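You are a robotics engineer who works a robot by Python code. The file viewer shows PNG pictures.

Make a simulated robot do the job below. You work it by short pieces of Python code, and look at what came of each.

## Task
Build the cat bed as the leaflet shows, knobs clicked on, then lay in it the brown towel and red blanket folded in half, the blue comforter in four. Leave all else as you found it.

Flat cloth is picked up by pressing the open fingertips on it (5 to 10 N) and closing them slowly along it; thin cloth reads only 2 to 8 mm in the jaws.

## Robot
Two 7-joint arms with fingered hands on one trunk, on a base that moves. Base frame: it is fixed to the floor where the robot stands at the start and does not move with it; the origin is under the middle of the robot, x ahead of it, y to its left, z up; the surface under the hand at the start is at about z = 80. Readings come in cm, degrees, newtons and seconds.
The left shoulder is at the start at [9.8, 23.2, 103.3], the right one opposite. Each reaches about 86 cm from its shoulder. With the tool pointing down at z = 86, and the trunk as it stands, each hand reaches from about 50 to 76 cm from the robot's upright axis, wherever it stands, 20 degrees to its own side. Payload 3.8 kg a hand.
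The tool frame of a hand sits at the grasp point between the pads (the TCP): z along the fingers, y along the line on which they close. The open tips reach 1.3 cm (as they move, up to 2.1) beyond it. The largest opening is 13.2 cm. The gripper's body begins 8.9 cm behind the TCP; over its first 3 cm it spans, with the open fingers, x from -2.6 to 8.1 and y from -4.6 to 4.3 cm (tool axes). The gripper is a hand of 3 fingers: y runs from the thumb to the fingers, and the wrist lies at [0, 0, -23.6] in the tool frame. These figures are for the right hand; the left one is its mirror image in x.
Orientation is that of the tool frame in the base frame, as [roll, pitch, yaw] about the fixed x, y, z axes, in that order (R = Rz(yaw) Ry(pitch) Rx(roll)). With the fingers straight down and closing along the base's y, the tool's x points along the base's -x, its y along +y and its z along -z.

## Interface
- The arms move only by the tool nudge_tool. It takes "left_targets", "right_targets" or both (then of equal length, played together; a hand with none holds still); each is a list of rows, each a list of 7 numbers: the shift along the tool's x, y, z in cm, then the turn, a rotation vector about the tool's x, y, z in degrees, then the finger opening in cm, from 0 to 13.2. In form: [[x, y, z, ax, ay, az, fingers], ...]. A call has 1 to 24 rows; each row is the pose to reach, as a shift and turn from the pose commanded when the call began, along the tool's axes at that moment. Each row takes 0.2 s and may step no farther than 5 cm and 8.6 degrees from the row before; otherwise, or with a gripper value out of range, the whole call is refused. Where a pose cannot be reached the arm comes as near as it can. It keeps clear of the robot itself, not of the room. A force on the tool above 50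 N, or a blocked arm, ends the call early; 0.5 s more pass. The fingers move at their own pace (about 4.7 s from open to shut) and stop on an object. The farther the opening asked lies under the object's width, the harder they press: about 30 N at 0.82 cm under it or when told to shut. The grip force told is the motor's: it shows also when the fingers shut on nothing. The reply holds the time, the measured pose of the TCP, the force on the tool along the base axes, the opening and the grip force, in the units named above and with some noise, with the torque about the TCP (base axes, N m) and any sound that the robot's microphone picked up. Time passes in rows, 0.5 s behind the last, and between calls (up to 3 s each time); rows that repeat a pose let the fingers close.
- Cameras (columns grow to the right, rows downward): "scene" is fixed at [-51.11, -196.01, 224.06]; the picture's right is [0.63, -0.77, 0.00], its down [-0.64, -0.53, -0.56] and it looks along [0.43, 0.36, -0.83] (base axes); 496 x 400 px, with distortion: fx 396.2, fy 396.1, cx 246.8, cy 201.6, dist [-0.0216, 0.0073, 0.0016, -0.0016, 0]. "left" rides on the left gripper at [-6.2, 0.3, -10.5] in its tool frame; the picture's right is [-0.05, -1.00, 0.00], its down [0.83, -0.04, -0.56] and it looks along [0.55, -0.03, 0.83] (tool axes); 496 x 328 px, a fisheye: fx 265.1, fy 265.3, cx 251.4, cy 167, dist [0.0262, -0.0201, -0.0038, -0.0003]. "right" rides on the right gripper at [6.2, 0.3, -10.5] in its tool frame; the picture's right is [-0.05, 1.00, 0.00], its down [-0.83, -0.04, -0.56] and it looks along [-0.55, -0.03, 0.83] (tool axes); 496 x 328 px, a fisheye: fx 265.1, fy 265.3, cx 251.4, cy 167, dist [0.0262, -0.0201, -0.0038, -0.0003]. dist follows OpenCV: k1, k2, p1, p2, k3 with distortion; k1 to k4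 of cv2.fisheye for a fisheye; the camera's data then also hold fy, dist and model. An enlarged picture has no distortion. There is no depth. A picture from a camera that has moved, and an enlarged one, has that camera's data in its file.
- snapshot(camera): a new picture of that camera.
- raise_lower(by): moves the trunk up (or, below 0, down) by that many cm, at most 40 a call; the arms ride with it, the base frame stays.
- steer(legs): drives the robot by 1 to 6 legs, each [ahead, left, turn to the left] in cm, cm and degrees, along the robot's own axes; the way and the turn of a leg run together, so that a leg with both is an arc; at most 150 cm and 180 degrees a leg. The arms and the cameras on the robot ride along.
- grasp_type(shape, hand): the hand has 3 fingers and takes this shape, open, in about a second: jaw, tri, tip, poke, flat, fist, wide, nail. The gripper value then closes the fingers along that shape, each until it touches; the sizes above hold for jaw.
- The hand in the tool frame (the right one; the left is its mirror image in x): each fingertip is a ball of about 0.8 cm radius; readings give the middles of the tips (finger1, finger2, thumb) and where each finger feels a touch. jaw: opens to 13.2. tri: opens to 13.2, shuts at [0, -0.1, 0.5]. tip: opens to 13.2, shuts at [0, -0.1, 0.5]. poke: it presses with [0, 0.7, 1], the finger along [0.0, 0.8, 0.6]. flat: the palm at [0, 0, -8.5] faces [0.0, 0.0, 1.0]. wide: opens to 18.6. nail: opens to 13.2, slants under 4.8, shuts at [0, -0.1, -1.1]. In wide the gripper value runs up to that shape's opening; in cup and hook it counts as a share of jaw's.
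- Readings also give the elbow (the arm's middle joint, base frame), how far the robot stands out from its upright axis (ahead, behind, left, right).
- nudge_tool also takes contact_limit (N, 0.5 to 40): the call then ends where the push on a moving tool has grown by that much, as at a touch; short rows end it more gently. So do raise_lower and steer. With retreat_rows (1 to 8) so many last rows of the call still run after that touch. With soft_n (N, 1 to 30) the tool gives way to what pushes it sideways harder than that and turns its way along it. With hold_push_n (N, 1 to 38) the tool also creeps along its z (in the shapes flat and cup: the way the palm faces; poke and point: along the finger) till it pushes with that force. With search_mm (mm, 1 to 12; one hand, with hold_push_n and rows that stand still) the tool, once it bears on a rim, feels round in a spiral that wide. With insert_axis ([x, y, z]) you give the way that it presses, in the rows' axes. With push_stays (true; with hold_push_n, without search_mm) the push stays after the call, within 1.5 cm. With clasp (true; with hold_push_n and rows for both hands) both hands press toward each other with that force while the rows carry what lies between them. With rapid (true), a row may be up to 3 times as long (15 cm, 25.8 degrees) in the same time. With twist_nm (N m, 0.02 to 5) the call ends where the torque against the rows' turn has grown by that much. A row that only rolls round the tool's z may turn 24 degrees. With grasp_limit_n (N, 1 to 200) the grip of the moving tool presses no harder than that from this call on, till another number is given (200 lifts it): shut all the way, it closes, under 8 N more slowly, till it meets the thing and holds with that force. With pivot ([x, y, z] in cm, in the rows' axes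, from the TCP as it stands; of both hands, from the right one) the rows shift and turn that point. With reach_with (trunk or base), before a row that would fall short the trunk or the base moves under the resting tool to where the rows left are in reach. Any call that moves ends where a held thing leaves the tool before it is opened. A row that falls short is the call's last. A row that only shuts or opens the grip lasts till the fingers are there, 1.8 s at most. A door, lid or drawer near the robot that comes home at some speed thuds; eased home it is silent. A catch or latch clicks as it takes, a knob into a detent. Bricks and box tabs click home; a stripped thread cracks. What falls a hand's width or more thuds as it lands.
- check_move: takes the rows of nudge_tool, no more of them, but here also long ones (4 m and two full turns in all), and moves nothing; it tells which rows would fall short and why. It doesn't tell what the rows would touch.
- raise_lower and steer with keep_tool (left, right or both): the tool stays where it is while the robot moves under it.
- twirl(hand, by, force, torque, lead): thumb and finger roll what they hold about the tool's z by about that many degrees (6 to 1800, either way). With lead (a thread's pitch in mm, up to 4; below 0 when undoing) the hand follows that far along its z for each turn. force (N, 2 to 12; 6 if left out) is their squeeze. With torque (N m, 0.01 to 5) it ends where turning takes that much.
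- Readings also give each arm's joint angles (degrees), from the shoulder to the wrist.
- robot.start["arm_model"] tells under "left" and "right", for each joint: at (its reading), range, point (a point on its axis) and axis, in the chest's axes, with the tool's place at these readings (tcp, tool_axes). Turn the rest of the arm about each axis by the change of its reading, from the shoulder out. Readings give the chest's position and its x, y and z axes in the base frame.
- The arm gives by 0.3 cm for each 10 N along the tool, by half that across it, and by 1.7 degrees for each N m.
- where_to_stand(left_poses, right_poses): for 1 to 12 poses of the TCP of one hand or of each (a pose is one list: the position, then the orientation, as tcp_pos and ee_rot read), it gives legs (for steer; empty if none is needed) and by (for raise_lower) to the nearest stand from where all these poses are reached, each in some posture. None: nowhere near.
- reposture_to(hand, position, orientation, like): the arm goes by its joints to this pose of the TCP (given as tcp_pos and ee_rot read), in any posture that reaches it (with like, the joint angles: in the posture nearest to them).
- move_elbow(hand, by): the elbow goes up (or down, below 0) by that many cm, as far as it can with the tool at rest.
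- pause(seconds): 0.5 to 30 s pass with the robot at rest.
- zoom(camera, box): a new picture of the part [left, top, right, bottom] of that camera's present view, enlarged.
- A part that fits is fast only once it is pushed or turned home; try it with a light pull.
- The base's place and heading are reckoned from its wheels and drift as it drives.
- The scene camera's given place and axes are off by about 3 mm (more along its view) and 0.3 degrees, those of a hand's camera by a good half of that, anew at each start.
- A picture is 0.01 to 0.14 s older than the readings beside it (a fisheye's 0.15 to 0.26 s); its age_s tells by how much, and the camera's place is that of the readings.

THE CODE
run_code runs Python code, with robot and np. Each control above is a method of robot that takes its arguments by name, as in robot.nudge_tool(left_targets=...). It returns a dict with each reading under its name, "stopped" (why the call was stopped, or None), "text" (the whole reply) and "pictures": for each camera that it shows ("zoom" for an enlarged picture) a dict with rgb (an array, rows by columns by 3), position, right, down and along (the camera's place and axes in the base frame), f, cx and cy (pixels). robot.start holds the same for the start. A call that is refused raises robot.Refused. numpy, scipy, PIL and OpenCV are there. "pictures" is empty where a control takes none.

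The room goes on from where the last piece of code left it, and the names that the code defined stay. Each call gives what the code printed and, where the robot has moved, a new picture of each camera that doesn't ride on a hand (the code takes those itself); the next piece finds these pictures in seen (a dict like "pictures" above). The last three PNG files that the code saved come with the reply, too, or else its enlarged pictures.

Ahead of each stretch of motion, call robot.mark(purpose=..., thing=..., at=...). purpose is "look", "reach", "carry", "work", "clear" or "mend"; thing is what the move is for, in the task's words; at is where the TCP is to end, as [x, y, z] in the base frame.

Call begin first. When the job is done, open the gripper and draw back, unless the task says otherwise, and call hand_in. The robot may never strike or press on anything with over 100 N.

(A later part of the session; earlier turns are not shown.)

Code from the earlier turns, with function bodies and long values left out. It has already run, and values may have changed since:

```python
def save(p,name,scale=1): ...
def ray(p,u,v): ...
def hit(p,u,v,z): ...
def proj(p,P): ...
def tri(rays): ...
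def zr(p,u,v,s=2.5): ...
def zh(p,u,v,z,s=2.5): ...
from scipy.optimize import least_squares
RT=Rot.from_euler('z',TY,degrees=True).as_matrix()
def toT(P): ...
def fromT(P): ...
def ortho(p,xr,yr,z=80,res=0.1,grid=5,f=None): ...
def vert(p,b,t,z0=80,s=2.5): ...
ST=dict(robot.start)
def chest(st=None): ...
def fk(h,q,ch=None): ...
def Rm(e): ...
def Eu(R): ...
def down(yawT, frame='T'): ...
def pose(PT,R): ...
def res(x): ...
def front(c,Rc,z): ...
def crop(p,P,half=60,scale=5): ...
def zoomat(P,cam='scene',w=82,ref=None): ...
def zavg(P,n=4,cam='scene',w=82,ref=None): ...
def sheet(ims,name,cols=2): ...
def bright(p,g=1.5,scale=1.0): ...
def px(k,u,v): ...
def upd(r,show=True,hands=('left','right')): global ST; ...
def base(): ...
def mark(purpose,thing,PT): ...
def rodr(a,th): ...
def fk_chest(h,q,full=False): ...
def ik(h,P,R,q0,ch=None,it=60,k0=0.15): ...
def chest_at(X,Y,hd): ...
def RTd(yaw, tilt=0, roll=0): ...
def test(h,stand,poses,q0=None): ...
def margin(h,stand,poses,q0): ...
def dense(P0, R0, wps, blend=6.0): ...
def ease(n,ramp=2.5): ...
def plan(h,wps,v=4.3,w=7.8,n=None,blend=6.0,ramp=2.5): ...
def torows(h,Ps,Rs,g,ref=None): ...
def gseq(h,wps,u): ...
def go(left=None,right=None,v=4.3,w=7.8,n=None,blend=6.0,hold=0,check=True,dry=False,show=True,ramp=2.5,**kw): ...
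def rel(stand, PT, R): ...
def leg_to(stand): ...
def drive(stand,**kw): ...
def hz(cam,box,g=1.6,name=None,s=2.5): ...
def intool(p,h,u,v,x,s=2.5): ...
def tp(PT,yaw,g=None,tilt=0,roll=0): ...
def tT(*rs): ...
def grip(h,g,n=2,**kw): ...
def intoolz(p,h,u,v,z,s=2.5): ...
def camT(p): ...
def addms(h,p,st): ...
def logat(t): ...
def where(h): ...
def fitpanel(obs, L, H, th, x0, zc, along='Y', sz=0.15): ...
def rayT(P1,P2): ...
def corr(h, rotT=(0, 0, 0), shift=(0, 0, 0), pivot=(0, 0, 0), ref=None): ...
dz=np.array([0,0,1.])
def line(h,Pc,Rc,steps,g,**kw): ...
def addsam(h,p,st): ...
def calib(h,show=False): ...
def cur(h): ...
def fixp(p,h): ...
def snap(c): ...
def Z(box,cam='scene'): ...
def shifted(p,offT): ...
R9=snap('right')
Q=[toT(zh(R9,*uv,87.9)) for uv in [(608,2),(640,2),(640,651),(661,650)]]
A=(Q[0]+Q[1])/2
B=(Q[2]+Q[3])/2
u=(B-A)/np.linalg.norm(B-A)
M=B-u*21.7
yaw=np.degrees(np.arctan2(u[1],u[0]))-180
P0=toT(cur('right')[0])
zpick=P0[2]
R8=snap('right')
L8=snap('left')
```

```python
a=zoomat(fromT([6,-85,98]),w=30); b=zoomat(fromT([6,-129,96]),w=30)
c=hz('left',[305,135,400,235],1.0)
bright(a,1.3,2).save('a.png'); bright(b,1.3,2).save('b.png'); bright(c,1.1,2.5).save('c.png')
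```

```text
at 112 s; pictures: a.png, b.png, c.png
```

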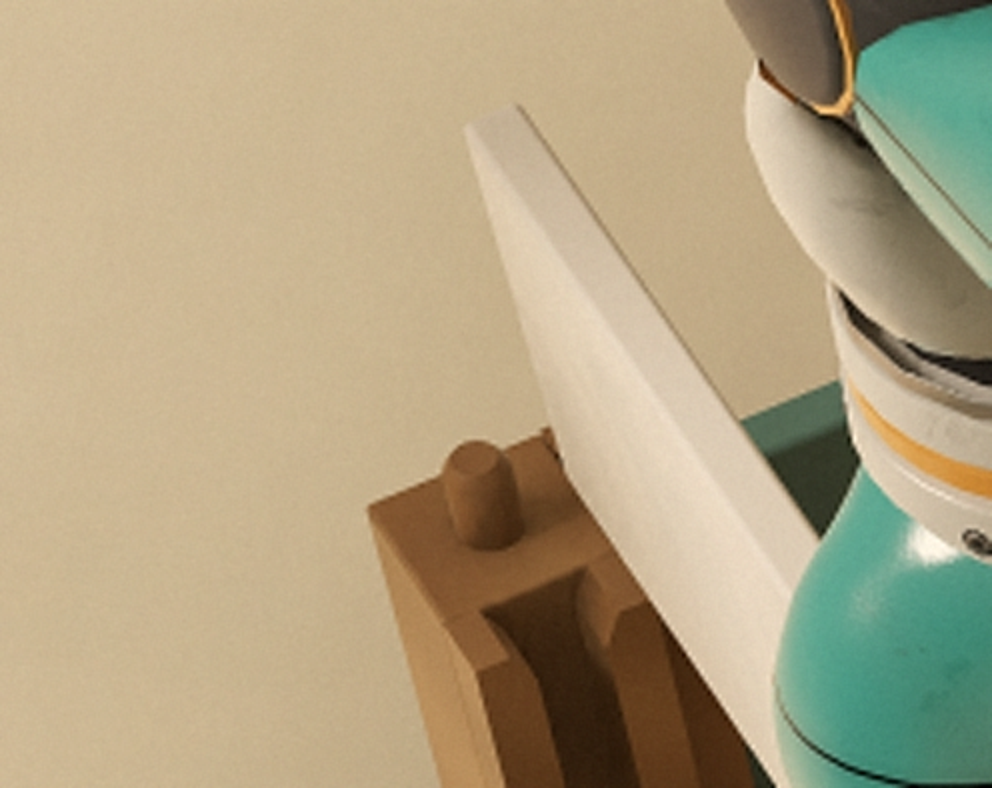

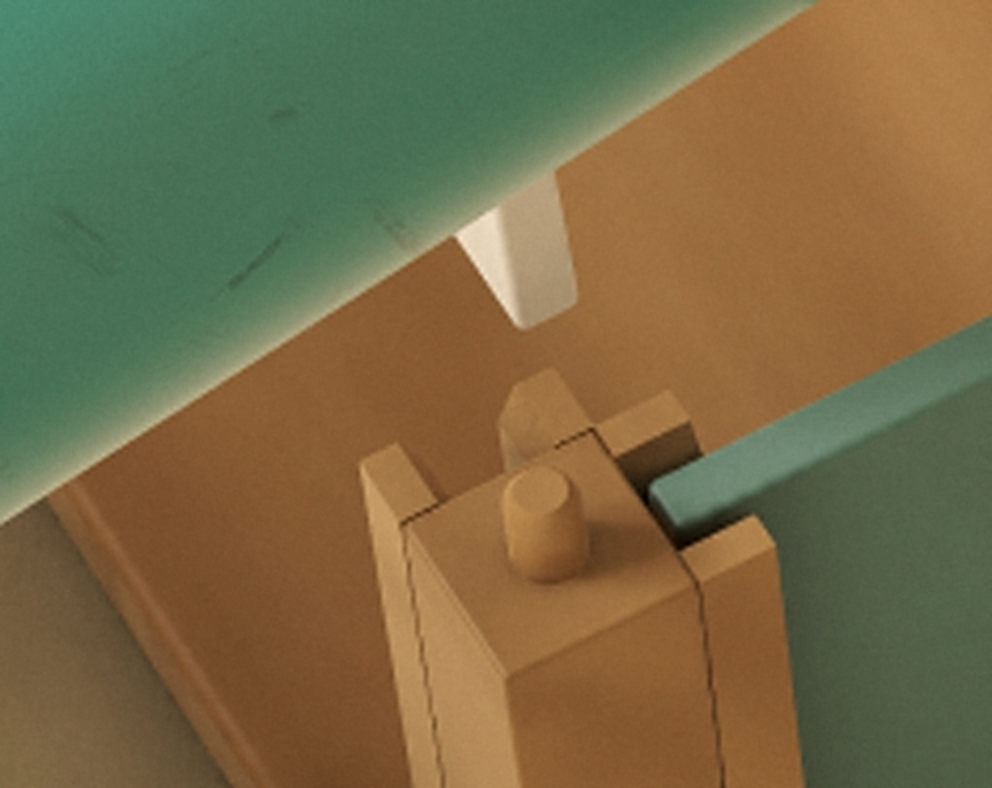

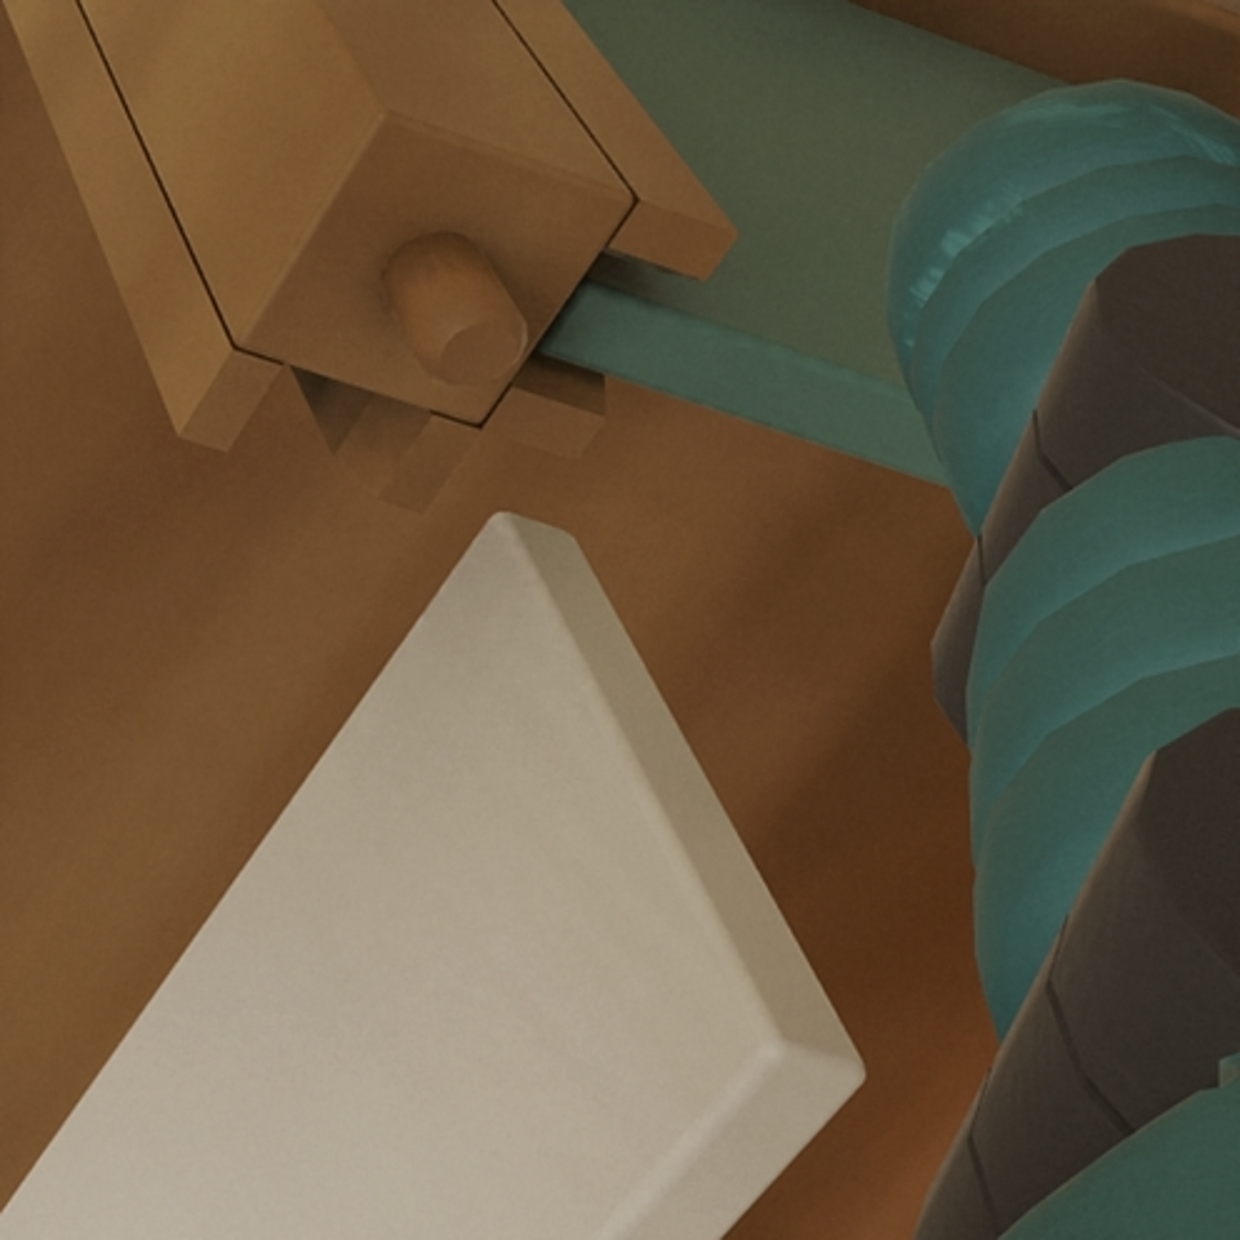

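```python
Lp=[toT(zh(c,*uv,94.9)) for uv in [(381,110),(637,201),(481,427),(234,348)]]
Sp=[[4.34,-82.57,94.5],[7.15,-82.55,94.5],[7.14,-85.29,94.5],[4.35,-85.3,94.5]]
print(np.array(Lp)); off=np.mean(Sp,0)-np.mean(Lp,0); print(off, toT(zh(a,367,511,94.5,2)),toT(zh(b,508,679,94.5,2)))
c2=shifted(c,off)
print('left bottom front',tT(zr(c2,497,508),zr(a,564,471,2)),'left top front',tT(zr(c2,775,1050),zr(a,463,126,2)),'left top back',tT(zr(c2,869,1077),zr(a,516,101,2)))
obs=[(a,564,471,2,(1,-1,0)),(a,463,126,2,(1,-1,1)),(a,516,101,2,(1,1,1)),(b,521,332,2,(-1,-1,0)),(b,579,303,2,(-1,1,0)),(c2,497,508,2.5,(1,-1,0)),(c2,571,532,2.5,(1,1,0)),(c2,775,1050,2.5,(1,-1,1)),(c2,869,1077,2.5,(1,1,1))]
for H in (6.5,6.8,7.0): x=fitpanel(obs,43.43,H,0.88,[6,-107,96],80.8+101.38-zpick,sz=0.3)
print('grooves: X 5.75..5.78, Y -85.3..-129.18')
```

```text
[[  4.08 -84.8   94.9 ]
 [  6.91 -84.82  94.9 ]
 [  6.91 -87.61  94.9 ]
 [  4.09 -87.63  94.9 ]]
[ 0.25  2.29 -0.4 ] [  4.32 -82.63  94.5 ] [   4.41 -132.     94.5 ]
left bottom front (array([  6.63, -85.21,  96.31]), [0.02, 0.02]) left top front (array([  6.44, -85.25, 103.26]), [0.02, 0.02]) left top back (array([  7.26, -85.23, 103.29]), [0.01, 0.01])
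bottom middle [   6.97 -106.91   96.54] rot XYZ [ 0.2  -0.25  0.11] rms 0.07586665046080095
 ends bottom [   7.01 -128.62   96.46] [  6.93 -85.19  96.61]  top middle [   6.94 -106.93  103.04]
bottom middle [   7.   -106.94   96.46] rot XYZ [-0.11 -1.15 -0.  ] rms 0.03395414574732287
 ends bottom [   7.   -128.65   96.5 ] [  7.   -85.22  96.42]  top middle [   6.87 -106.93  103.26]
bottom middle [   7.03 -106.96   96.41] rot XYZ [-0.32 -1.73 -0.08] rms 0.02333698639168337
 ends bottom [   6.99 -128.67   96.53] [  7.06 -85.25  96.29]  top middle [   6.81 -106.92  103.4 ]
grooves: X 5.75..5.78, Y -85.3..-129.18
at 112 s; pictures: none, as the robot has not moved
```

```python
Pc,Rc=corr('right',(0.3,1.5,0.08),(-1.25,-0.28,0),(0,0,-4.7))
P0,_=cur('right')
line('right',Pc,Rc,[0.65*(P0-Pc)-0.05*dz,0.3*(P0-Pc)-0.2*dz,-0.45,-0.8,-1.1,-1.4,-1.7,-2.0,-2.3,-2.6,-3.0,-3.5,-4.0,-4.5,-5.0],0,contact_limit=2.5)
a=zoomat(fromT([6,-85,95]),w=30); b=zoomat(fromT([6,-129,95]),w=30)
c=hz('left',[305,135,400,235],1.0)
bright(a,1.3,1.6).save('a.png'); bright(b,1.3,1.6).save('b.png'); bright(c,1.1,1.6).save('c.png')
```

```text
t 115.3 stopped: None
  right T [   5.61 -109.42   96.43] rotT [175.9   0.5 -91. ] F(T) [ 0.2 -0.2 -1.4] tq [0.03 0.02 0.  ] w 0.29 gf 30.3 q [98.0, 44.0, -71.3, 103.7, -82.9, 89.6, 98.9]
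   * right_touch : [[1.12, 0.36, 0.51], [-1.14, 0.38, 0.48], [-0.01, -0.57, 0.43]]
   * right joints allow a turn about the tool's z of : [70.0, -270.0]
right T [   5.61 -109.43   96.44] rotT [175.91   0.48 -91.03]
at 115 s; pictures: scene, a.png, b.png, c.png
```

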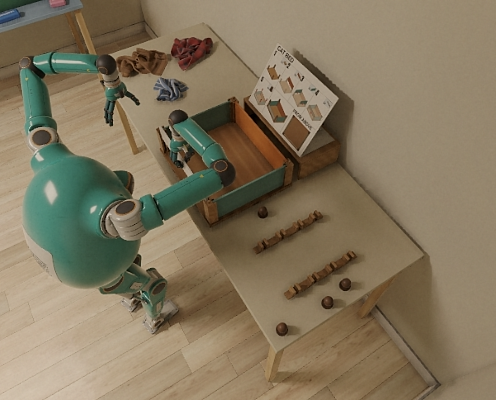

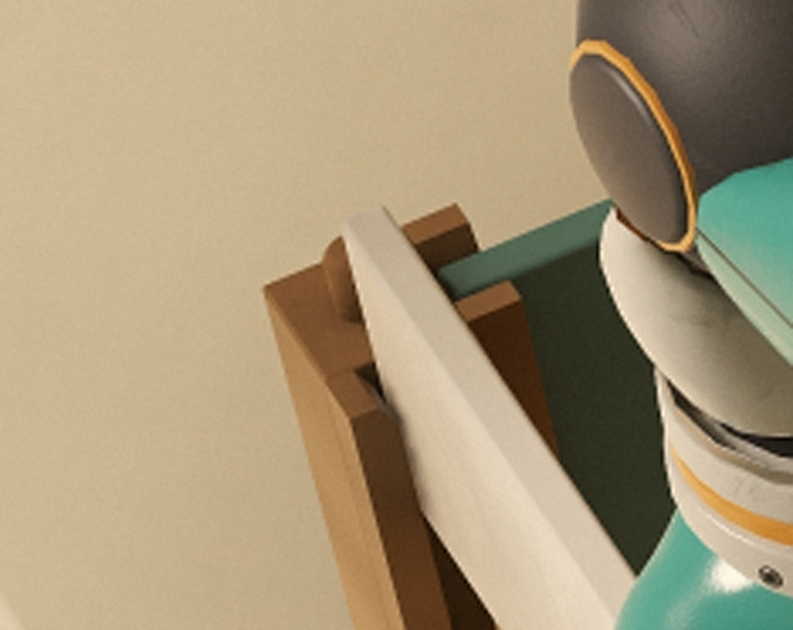

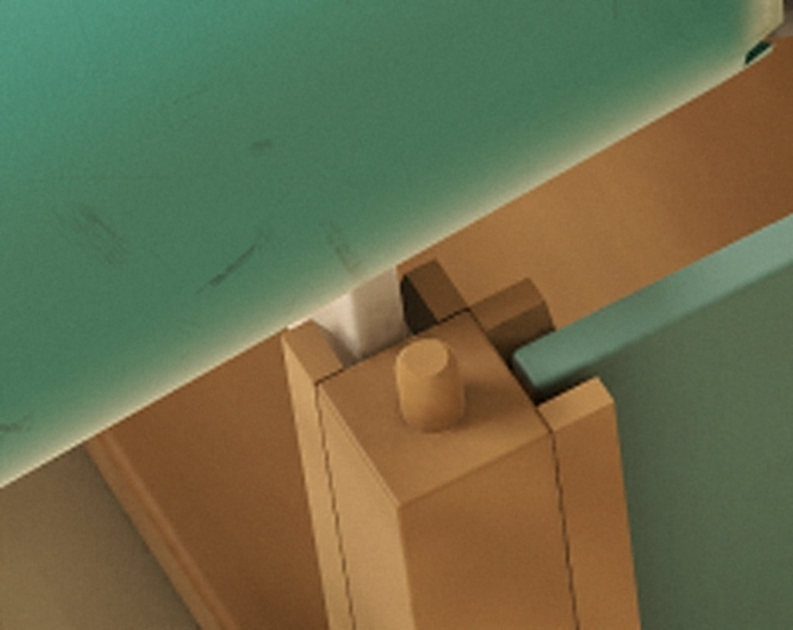

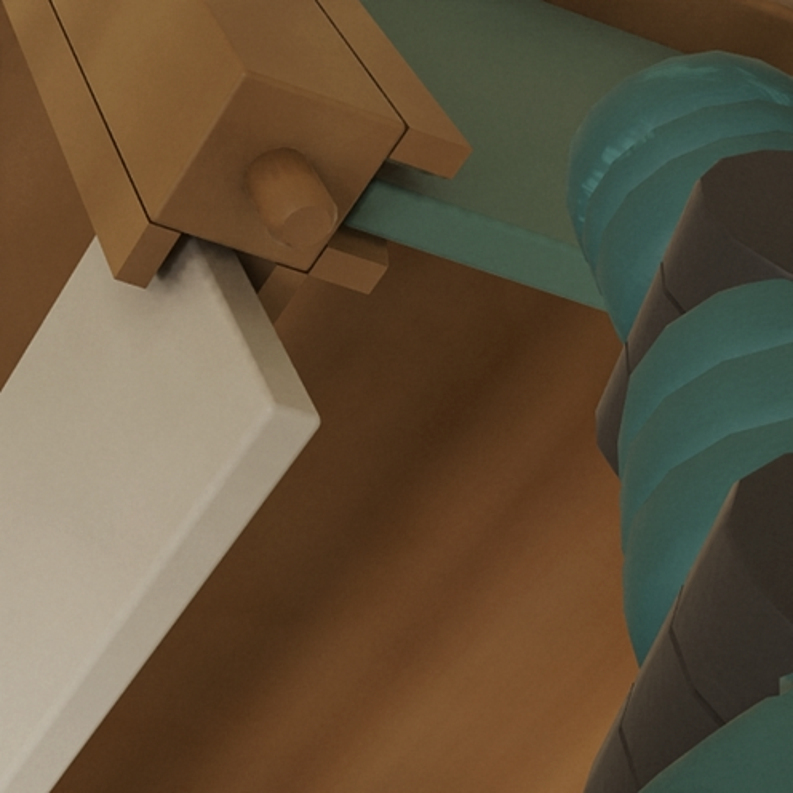

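```python
Pc,Rc=cur('right')
r=line('right',Pc,Rc,[-0.5*k for k in range(1,20)]+[-9.8,-10.1,-10.4,-10.7,-11.0],0,contact_limit=6)
a=hz('scene',[145,115,235,235],1.3,'a.png',2)
save(snap('left'),'b.png',2)
test('right',(-35.37,-118.08,17.3),[('k4h',[5.2,-185.6,93],RTd(-110)),('k4',[5.2,-185.6,84],RTd(-110)),('FR',[5.6,-132.7,104],RTd(-110)),('FR',[5.6,-132.7,98],RTd(-110))],ST['right_joint angles'])
```

```text
t 120.5 stopped: stopped in row 23 (right hand): the force on the tool changed by as much as was asked; the commanded pose now lies on the row's line, as far along as the tool got
  right T [   5.6  -109.43   86.37] rotT [175.9   0.4 -91. ] F(T) [ 0.2 -0.3  0.8] tq [-0.    0.03  0.  ] w 0.34 gf 29.9 q [90.1, 40.7, -78.2, 102.0, -92.8, 81.3, 98.1]
   * right_touch : [[0.99, 0.38, 0.47], [-1.18, 0.4, 0.46], [-0.04, -0.58, 0.49]]
   * right joints allow a turn about the tool's z of : [70.0, -270.0]
   * stopped in row 23 (right hand) : the force on the tool changed by as much as was asked; the commanded pose now lies on the row's line, as far along as the tool got
right T [   5.57 -109.41   86.36] rotT [175.91   0.45 -90.99]
  k4h        err 0.00 [  73.  121. -106.   69.  -49.   64.  -11.] elbow [ -17. -169.  128.]
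  k4         err 0.00 [  67.  111. -117.   66.  -35.   51.  -18.] elbow [ -13. -169.  125.]
  FR         err 0.00 [ 96.  90. -64. 130. -71.  92. 101.] elbow [  -2. -162.  126.]
  FR         err 0.00 [ 88.  88. -67. 132. -80.  85. 102.] elbow [  -1. -162.  124.]
at 121 s; pictures: scene, a.png, b.png
```

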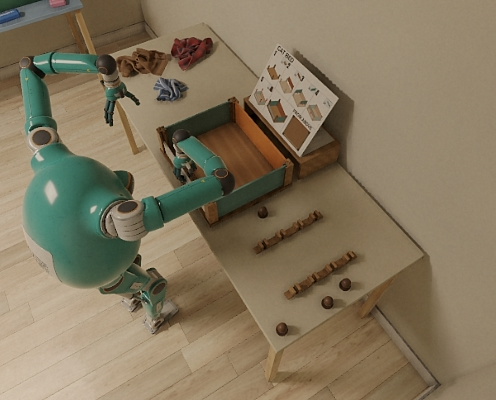

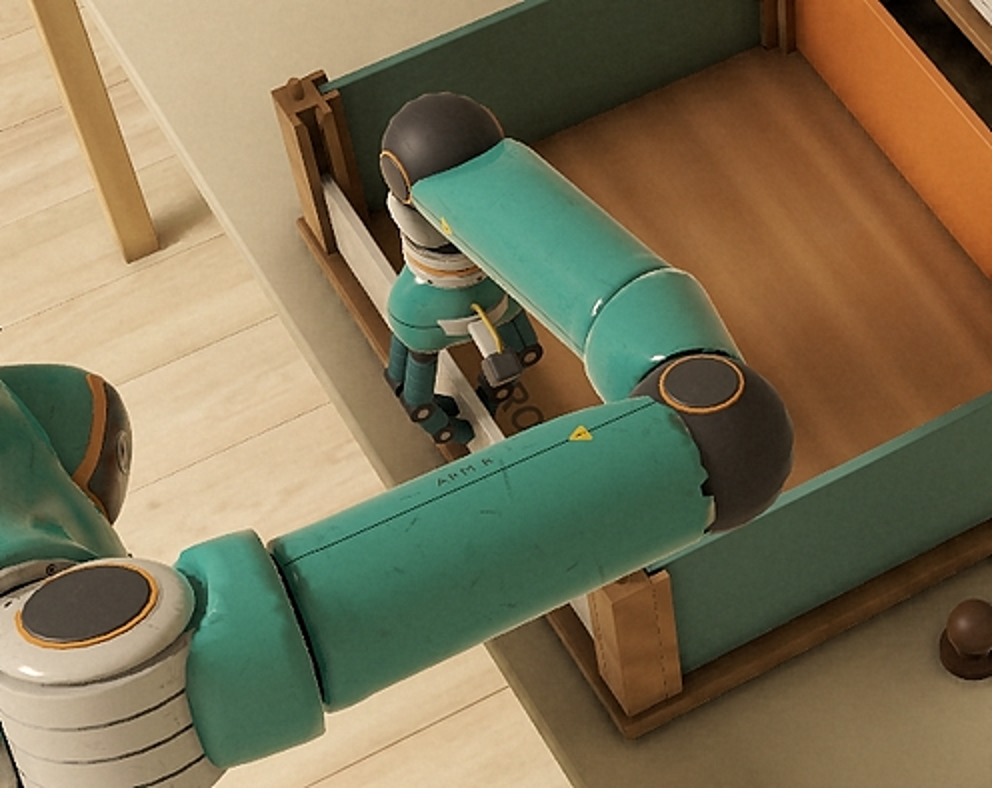

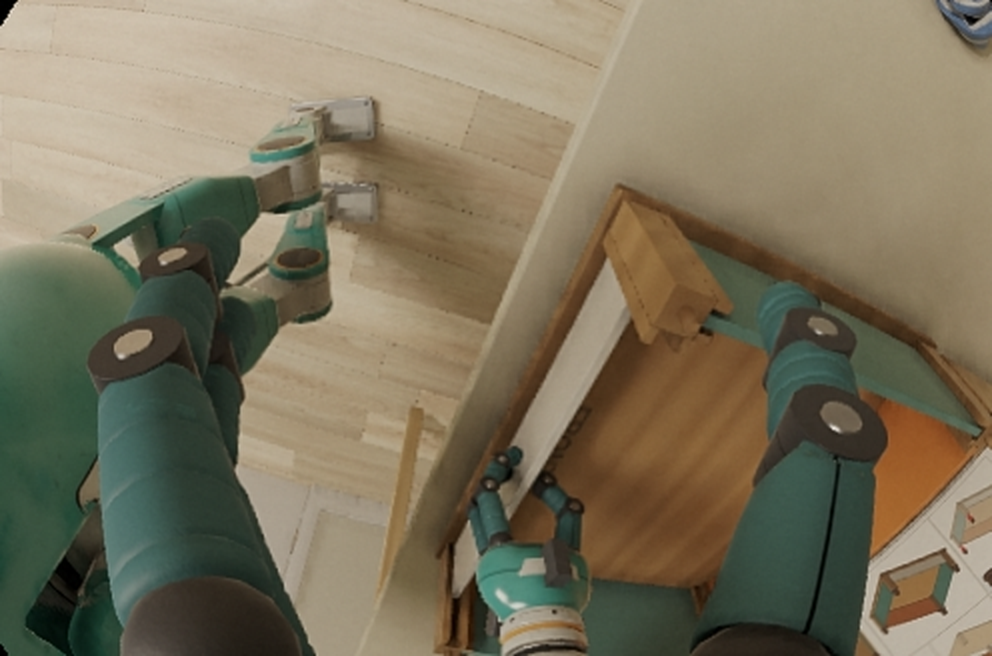

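```python
mark('clear','white front panel',[5.6,-109.4,100])
grip('right',3.2,1)
P0,R0_=cur('right')
mark('reach','first knob',[5.2,-185.6,83.9])
go(right=[(P0+15.5*dz,RTd(-91),3.2),tp([5.4,-145,102],-92,5.6),tp([5.2,-185.6,91],-95,5.6)],blend=5)
where('right')
def knobfit(h,guessT,zb=83.4,w=70,show='a.png'):
    # ball centre from the dark-red blob's outline
    ref=robot.snapshot(camera=h)['pictures'][h]; u,v=proj(ref,fromT([guessT[0],guessT[1],zb]))[0]
    u=np.clip(u,w/2,496-w/2); v=np.clip(v,w/2,328-w/2)
    p=Z([u-w/2,v-w/2,u+w/2,v+w/2],h); bright(p,1.2,2).save(show); return p
kp=knobfit('right',[5.2,-185.6],w=90)
save(snap('right'),'b.png',2)
```

```text
t 121.7 stopped: None
  right T [   5.65 -109.46   86.29] rotT [175.9   0.4 -91. ] F(T) [0.1 0.  0.2] tq [ 0.    0.02 -0.01] w 3.19 gf 0.2 q [90.0, 40.8, -78.3, 101.9, -92.8, 81.2, 98.0]
   * left_mean force : [-0.13, -0.34, -0.11]
   * right_mean force : [-0.04, -0.19, 0.84]
   * right joints allow a turn about the tool's z of : [70.0, -270.0]
  tips [[1.22, 2.31, 0.48], [-1.21, 2.34, 0.5], [0.01, -2.56, 0.43]]
t 126.9 stopped: None
  right T [   5.29 -185.6    90.99] rotT [-180.     0.1  -94.9] F(T) [0.2 0.2 0. ] tq [-0.01  0.03  0.  ] w 5.54 gf 0.0 q [73.0, 118.5, -109.8, 68.0, -46.5, 61.3, -27.8]
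   * right joints allow a turn about the tool's z of : [200.0, -140.0]
right T [   5.29 -185.58   90.98] rotT [-179.97    0.11  -94.92]
at 127 s; pictures: scene, a.png, b.png
```

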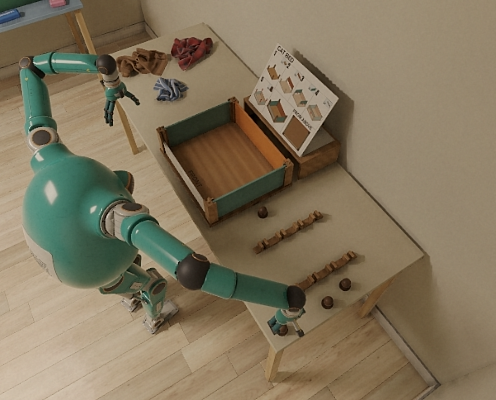

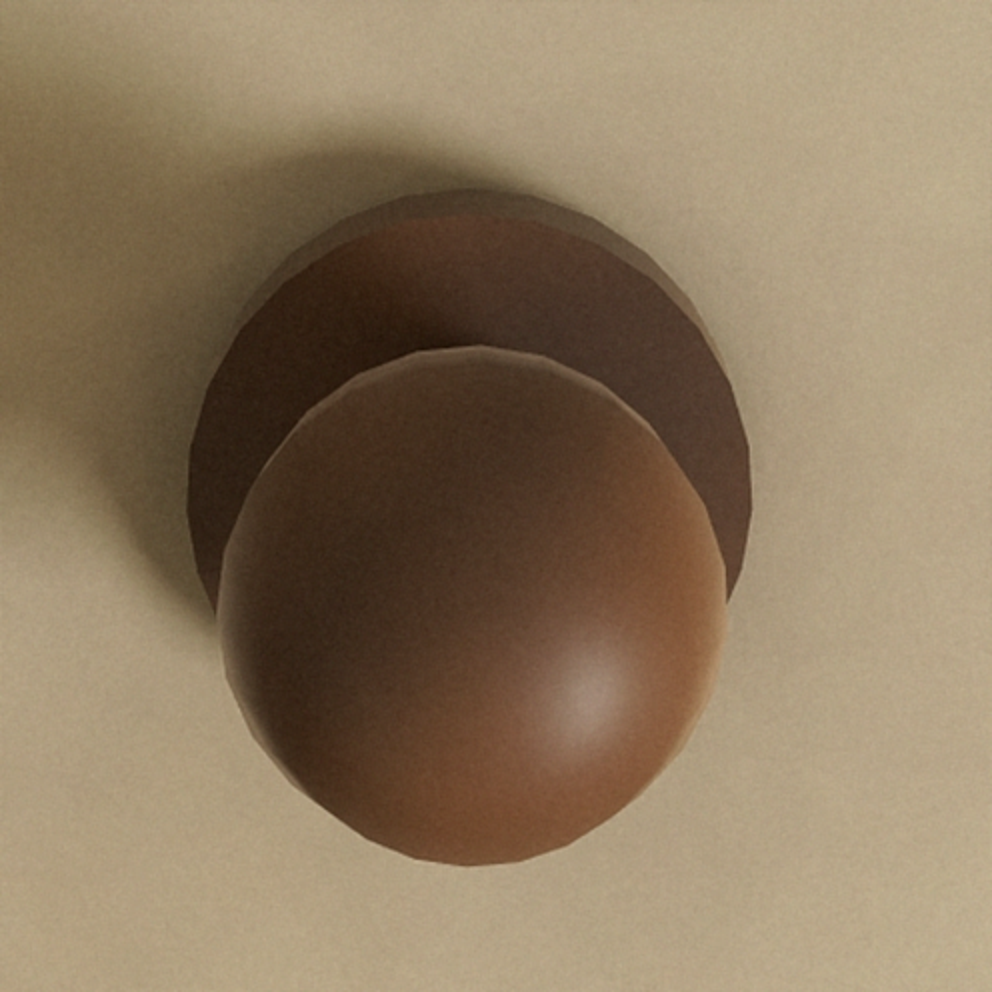

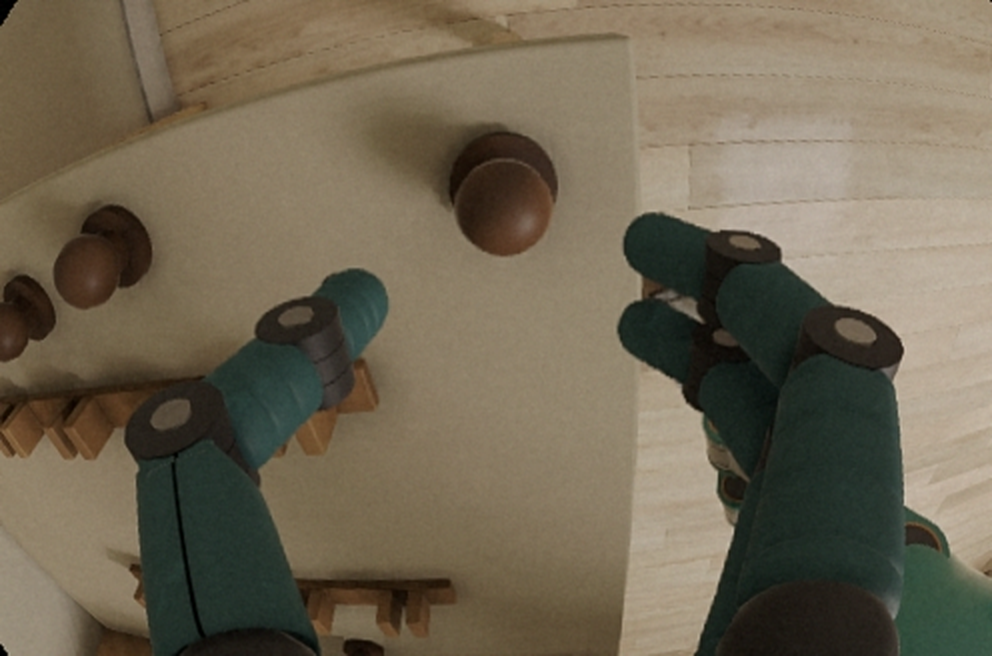

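```python
def ballfit(p,pts,s=2,r=1.8):
    D=np.array([zr(p,u,v,s)[1] for u,v in pts]); o=np.array(p['position'])
    n=np.linalg.lstsq(D,np.ones(len(D)),rcond=None)[0]; ca=1/np.linalg.norm(n); d=n*ca
    return o+d*r/np.sqrt(1-ca*ca),(o,d)
def circfit(p,pts,z,s=2):
    Q=np.array([toT(zh(p,*uv,z,s))[:2] for uv in pts])
    return least_squares(lambda x:np.linalg.norm(Q-x[:2],axis=1)-x[2],list(Q.mean(0))+[2]).x
C,(o,d)=ballfit(kp,[(217,600),(728,610),(478,345),(475,866),(303,415),(650,788),(290,780),(640,415)]); print(toT(C))
for z in (80.6,80.9,81.2): print(z,circfit(kp,[(187,490),(752,490),(470,215),(245,325),(700,325),(210,600),(735,590)],z))
for z in (83.1,83.4,83.7): print(toT(o+d*(z-o[2])/d[2]))
```

```text
[   5.34 -184.98   83.04]
80.6 [   5.36 -184.92    2.24]
80.9 [   5.34 -185.02    2.21]
81.2 [   5.33 -185.11    2.17]
[   5.33 -185.     83.1 ]
[   5.32 -185.11   83.4 ]
[   5.3  -185.22   83.7 ]
at 127 s; pictures: none, as the robot has not moved
```

```python
go(right=[tp([5.38,-185.1,87],-95,5.0),tp([5.38,-185.1,83.8],-95,5.0)],v=2.5,blend=1.5)
where('right')
grip('right',0,3)
kq=hz('right',[185,65,315,195],1.2,'a.png',2)
```

```text
t 128.3 stopped: None
  right T [   5.39 -185.18   83.87] rotT [-180.     0.   -94.9] F(T) [ 0.3 -0.1  0.3] tq [0.02 0.04 0.  ] w 4.97 gf 0.0 q [67.4, 110.5, -117.1, 66.4, -35.1, 50.2, -32.8]
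   * right joints allow a turn about the tool's z of : [200.0, -140.0]
right T [   5.38 -185.19   83.86] rotT [-179.96    0.    -94.91]
t 130.1 stopped: None
  right T [   5.39 -185.17   83.9 ] rotT [-179.9    0.   -94.9] F(T) [ 0.3 -0.1  0.3] tq [0.02 0.05 0.  ] w 2.76 gf 21.0 q [67.5, 110.6, -117.1, 66.5, -35.2, 50.2, -32.8]
   * left_mean force : [-0.04, -0.15, -0.07]
   * right_mean force : [0.1, -0.21, 0.29]
   * right_touch : [[0.79, 1.4, 0.32], [-1.06, 1.8, 0.3], [-0.18, -1.64, 0.35]]
   * right joints allow a turn about the tool's z of : [200.0, -140.0]
  tips [[1.21, 1.84, 0.47], [-1.13, 2.29, 0.5], [0.02, -2.24, 0.41]]
at 130 s; pictures: scene, a.png
```

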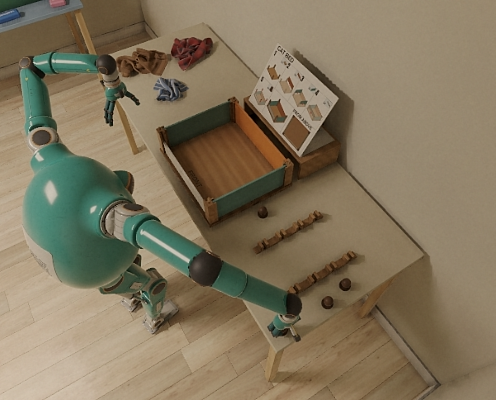

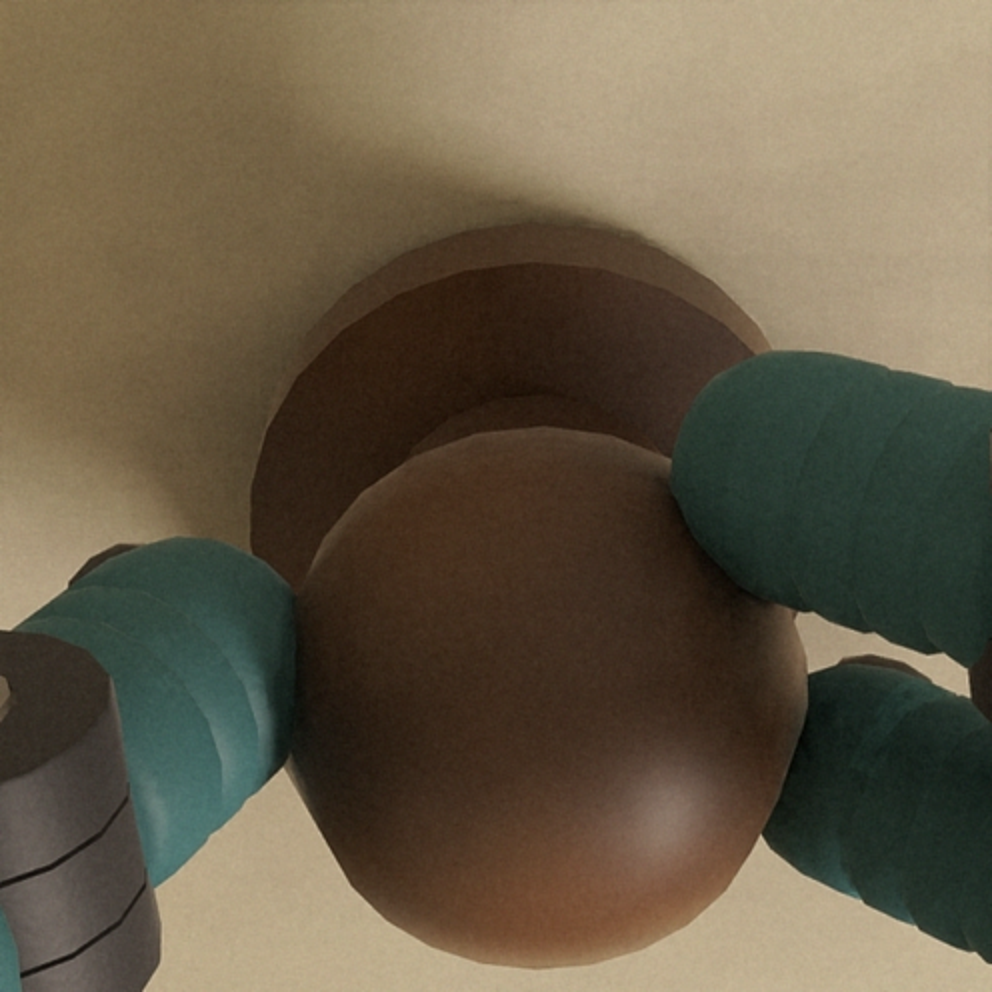

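```python
mark('carry','first knob',[5.3,-132.7,98.4])
go(right=[tp([5.4,-185,92],-95),tp([5.4,-160,105],-95),tp([5.4,-130.9,105],-95)],blend=8)
where('right')
kq=hz('right',[175,30,325,195],1.2,'a.png',2.5)
a=zoomat(fromT([5.8,-130,99]),w=30); bright(a,1.3,2).save('b.png')
```

```text
t 133.9 stopped: None
  right T [   5.54 -130.85  104.93] rotT [179.9   0.  -95.3] F(T) [ 0.  -0.1 -0.1] tq [0.03 0.   0.  ] w 2.71 gf 20.7 q [92.2, 84.7, -56.8, 128.1, -70.8, 95.6, 89.8]
   * right_touch : [[0.85, 1.4, 0.44], [-0.93, 1.87, 0.4], [-0.25, -1.63, 0.28]]
   * right joints allow a turn about the tool's z of : [80.0, -260.0]
right T [   5.52 -130.83  104.93] rotT [179.87  -0.02 -95.31]
at 134 s; pictures: scene, a.png, b.png
```

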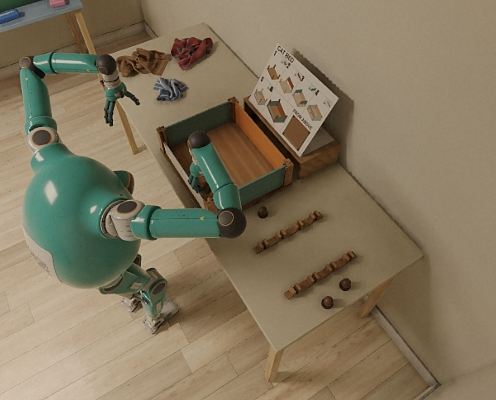

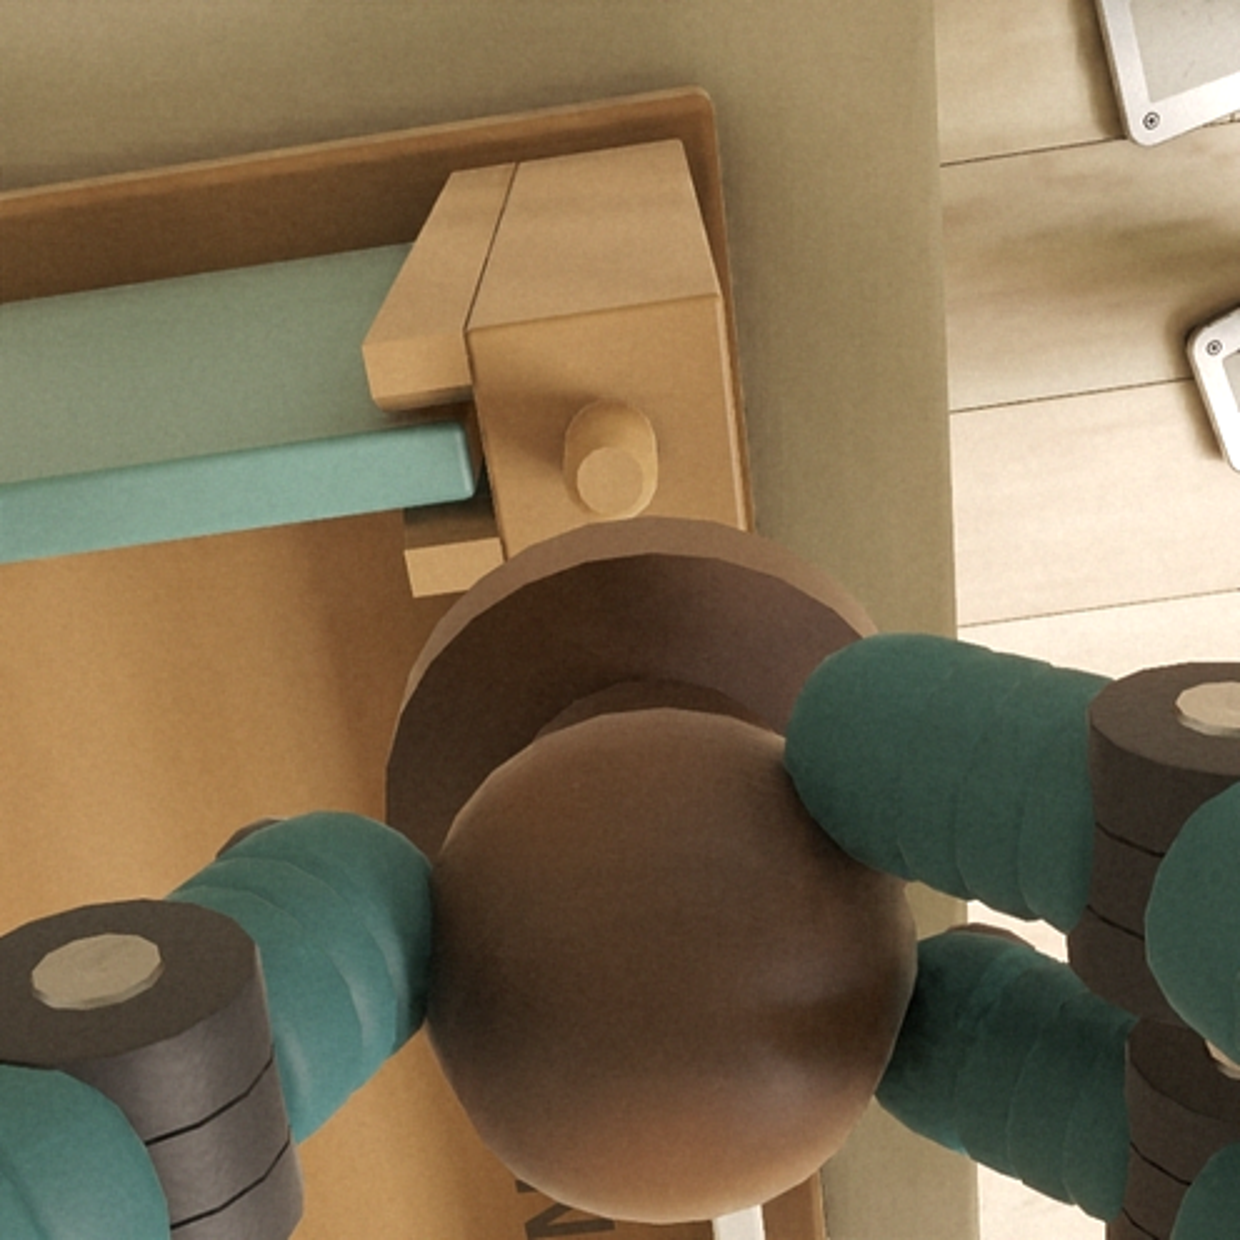

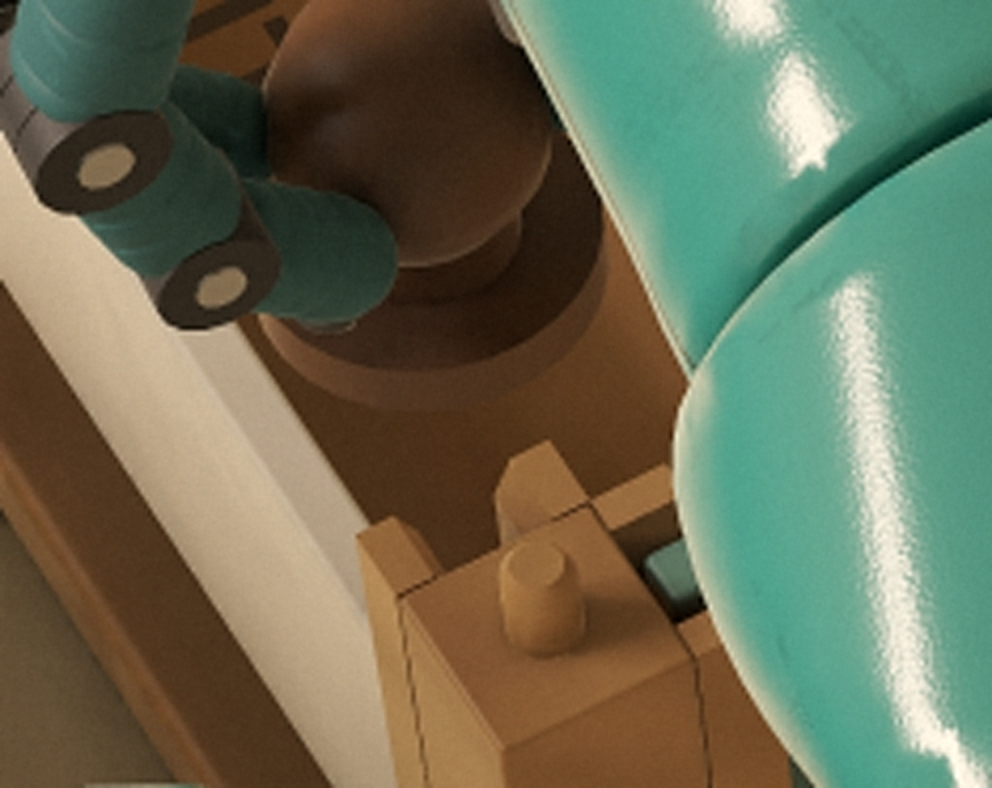

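```python
def knob_res(p,s,ballp,ftop,fbot,B,ax,G):
    rb,hb,tf,rf=G; out=[]
    for u,v in ballp:
        o,d=zr(p,u,v,s); out.append(np.linalg.norm(np.cross(B+hb*ax-o,d))-rb)
    for pts,hh in ((ftop,tf),(fbot,0)):
        c=B+hh*ax
        for u,v in pts:
            o,d=zr(p,u,v,s); X=o+d*((c-o)@ax)/(d@ax); out.append(np.linalg.norm(X-c)-rf)
    return out
bp=[(217,600),(728,610),(478,345),(475,866),(303,415),(650,788),(290,780),(640,415)]
ft=[(187,490),(752,490),(470,215),(245,325),(700,325),(210,600),(735,590)]; fb=[(470,189),(350,215),(590,215),(275,272),(668,272)]
f=least_squares(lambda x:knob_res(kp,2,bp,ft,fb,x[:3],dz,[x[3],x[4],x[5],2.2]),list(fromT([5.3,-185,80.4]))+[1.8,3.05,0.6]); print(toT(f.x[:3]),f.x[3:],np.abs(f.fun).max())
KG=[f.x[3],f.x[4],f.x[5],2.2]
def knobpose(p,s,bp,ft,fb,h='right'):
    P,R=cur(h)
    def ax(x): a=np.array([x[3],x[4],1.]); return a/np.linalg.norm(a)
    f=least_squares(lambda x:knob_res(p,s,bp,ft,fb,x[:3],ax(x),KG),list(P-3.3*dz)+[0,0])
    B,a=f.x[:3],ax(f.x); print('knob base',toT(B),'axis lean XY deg',np.degrees((a@RT)[:2]),'in tool',R.T@(B-P),'ball in tool',R.T@(B+KG[1]*a-P),'res',np.abs(f.fun).max().round(3))
    return B,a
B,ax=knobpose(kq,2.5,[(660,708),(492,775),(445,850),(430,1020),(505,1160),(660,1223),(815,1172),(915,960),(780,737)],[(655,553),(520,588),(420,680),(387,790),(780,578),(855,638)],[(650,517),(535,543),(450,615),(770,540),(850,603)])
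for z in (94.6,94.9,95.2):
    A_=toT(zh(kq,720,294,z)); B_=toT(zh(kq,467,331,z)); C_=toT(zh(kq,364,347,z)); print(z,A_,B_,np.linalg.norm(A_-B_).round(2),np.linalg.norm(A_-C_).round(2),'peg',toT(zh(kq,610,481,z+1.5)))
# scene view of the same knob
rimS=[(262,335),(300,377),(370,405),(450,410),(530,383),(585,335),(607,275)]
for z in (100.6,101,101.4): print(z,circfit(a,rimS,z))
```

```text
[   5.34 -185.04   80.15] [1.78 3.06 0.82] 0.028552541634584427
knob base [   5.4 -130.4  101.4] axis lean XY deg [-1.14  1.38] in tool [-0.42  0.16  3.53] ball in tool [-0.49  0.23  0.47] res 0.059
94.6 [   4.24 -132.78   94.6 ] [   7.04 -132.8    94.6 ] 2.8 3.96 peg [   5.65 -131.38   96.1 ]
94.9 [   4.24 -132.84   94.9 ] [   7.01 -132.86   94.9 ] 2.76 3.9 peg [   5.64 -131.46   96.4 ]
95.2 [   4.25 -132.9    95.2 ] [   6.97 -132.92   95.2 ] 2.72 3.85 peg [   5.62 -131.55   96.7 ]
100.6 [   5.59 -128.85    2.27]
101 [   5.48 -129.12    2.26]
101.4 [   5.38 -129.39    2.26]
at 134 s; pictures: none, as the robot has not moved
```

```python
P0,_=cur('right')
Pc,Rc=corr('right',(1.0,0.8,0),(0.3,-1.12,0),RT.T@(B-P0))
mark('work','first knob onto its peg',toT(Pc-6.7*dz))
line('right',Pc,Rc,[0.6*(P0-Pc)-0.3*dz,0.25*(P0-Pc)-0.7*dz]+[-1.2,-1.7,-2.2,-2.7,-3.2,-3.7,-4.2,-4.6,-4.9,-5.2,-5.5,-5.8,-6.1,-6.4,-6.7,-7.0],0,contact_limit=4)
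print('sank',(Pc-cur('right')[0])[2])
a=zoomat(fromT([5.8,-130.6,96]),w=25); bright(a,1.3,2).save('b.png')
kq=hz('right',[175,30,325,195],1.2,'a.png',2)
```

```text
t 137.1 stopped: stopped in row 13 (right hand): the force on the tool changed by as much as was asked; the commanded pose now lies on the row's line, as far along as the tool got
  right T [   5.82 -131.93  100.04] rotT [179.2   0.9 -95.2] F(T) [-0.1 -0.1 -0.1] tq [0.03 0.   0.  ] w 2.74 gf 25.4 q [84.7, 86.8, -58.7, 130.4, -76.8, 89.1, 87.1]
   * right_touch : [[0.8, 1.3, 0.4], [-1.05, 1.79, 0.38], [-0.22, -1.62, 0.27]]
   * right joints allow a turn about the tool's z of : [80.0, -260.0]
   * stopped in row 13 (right hand) : the force on the tool changed by as much as was asked; the commanded pose now lies on the row's line, as far along as the tool got
right T [   5.84 -131.94  100.03] rotT [179.23   0.93 -95.24]
sank 4.888559454205193
at 137 s; pictures: scene, b.png, a.png
```

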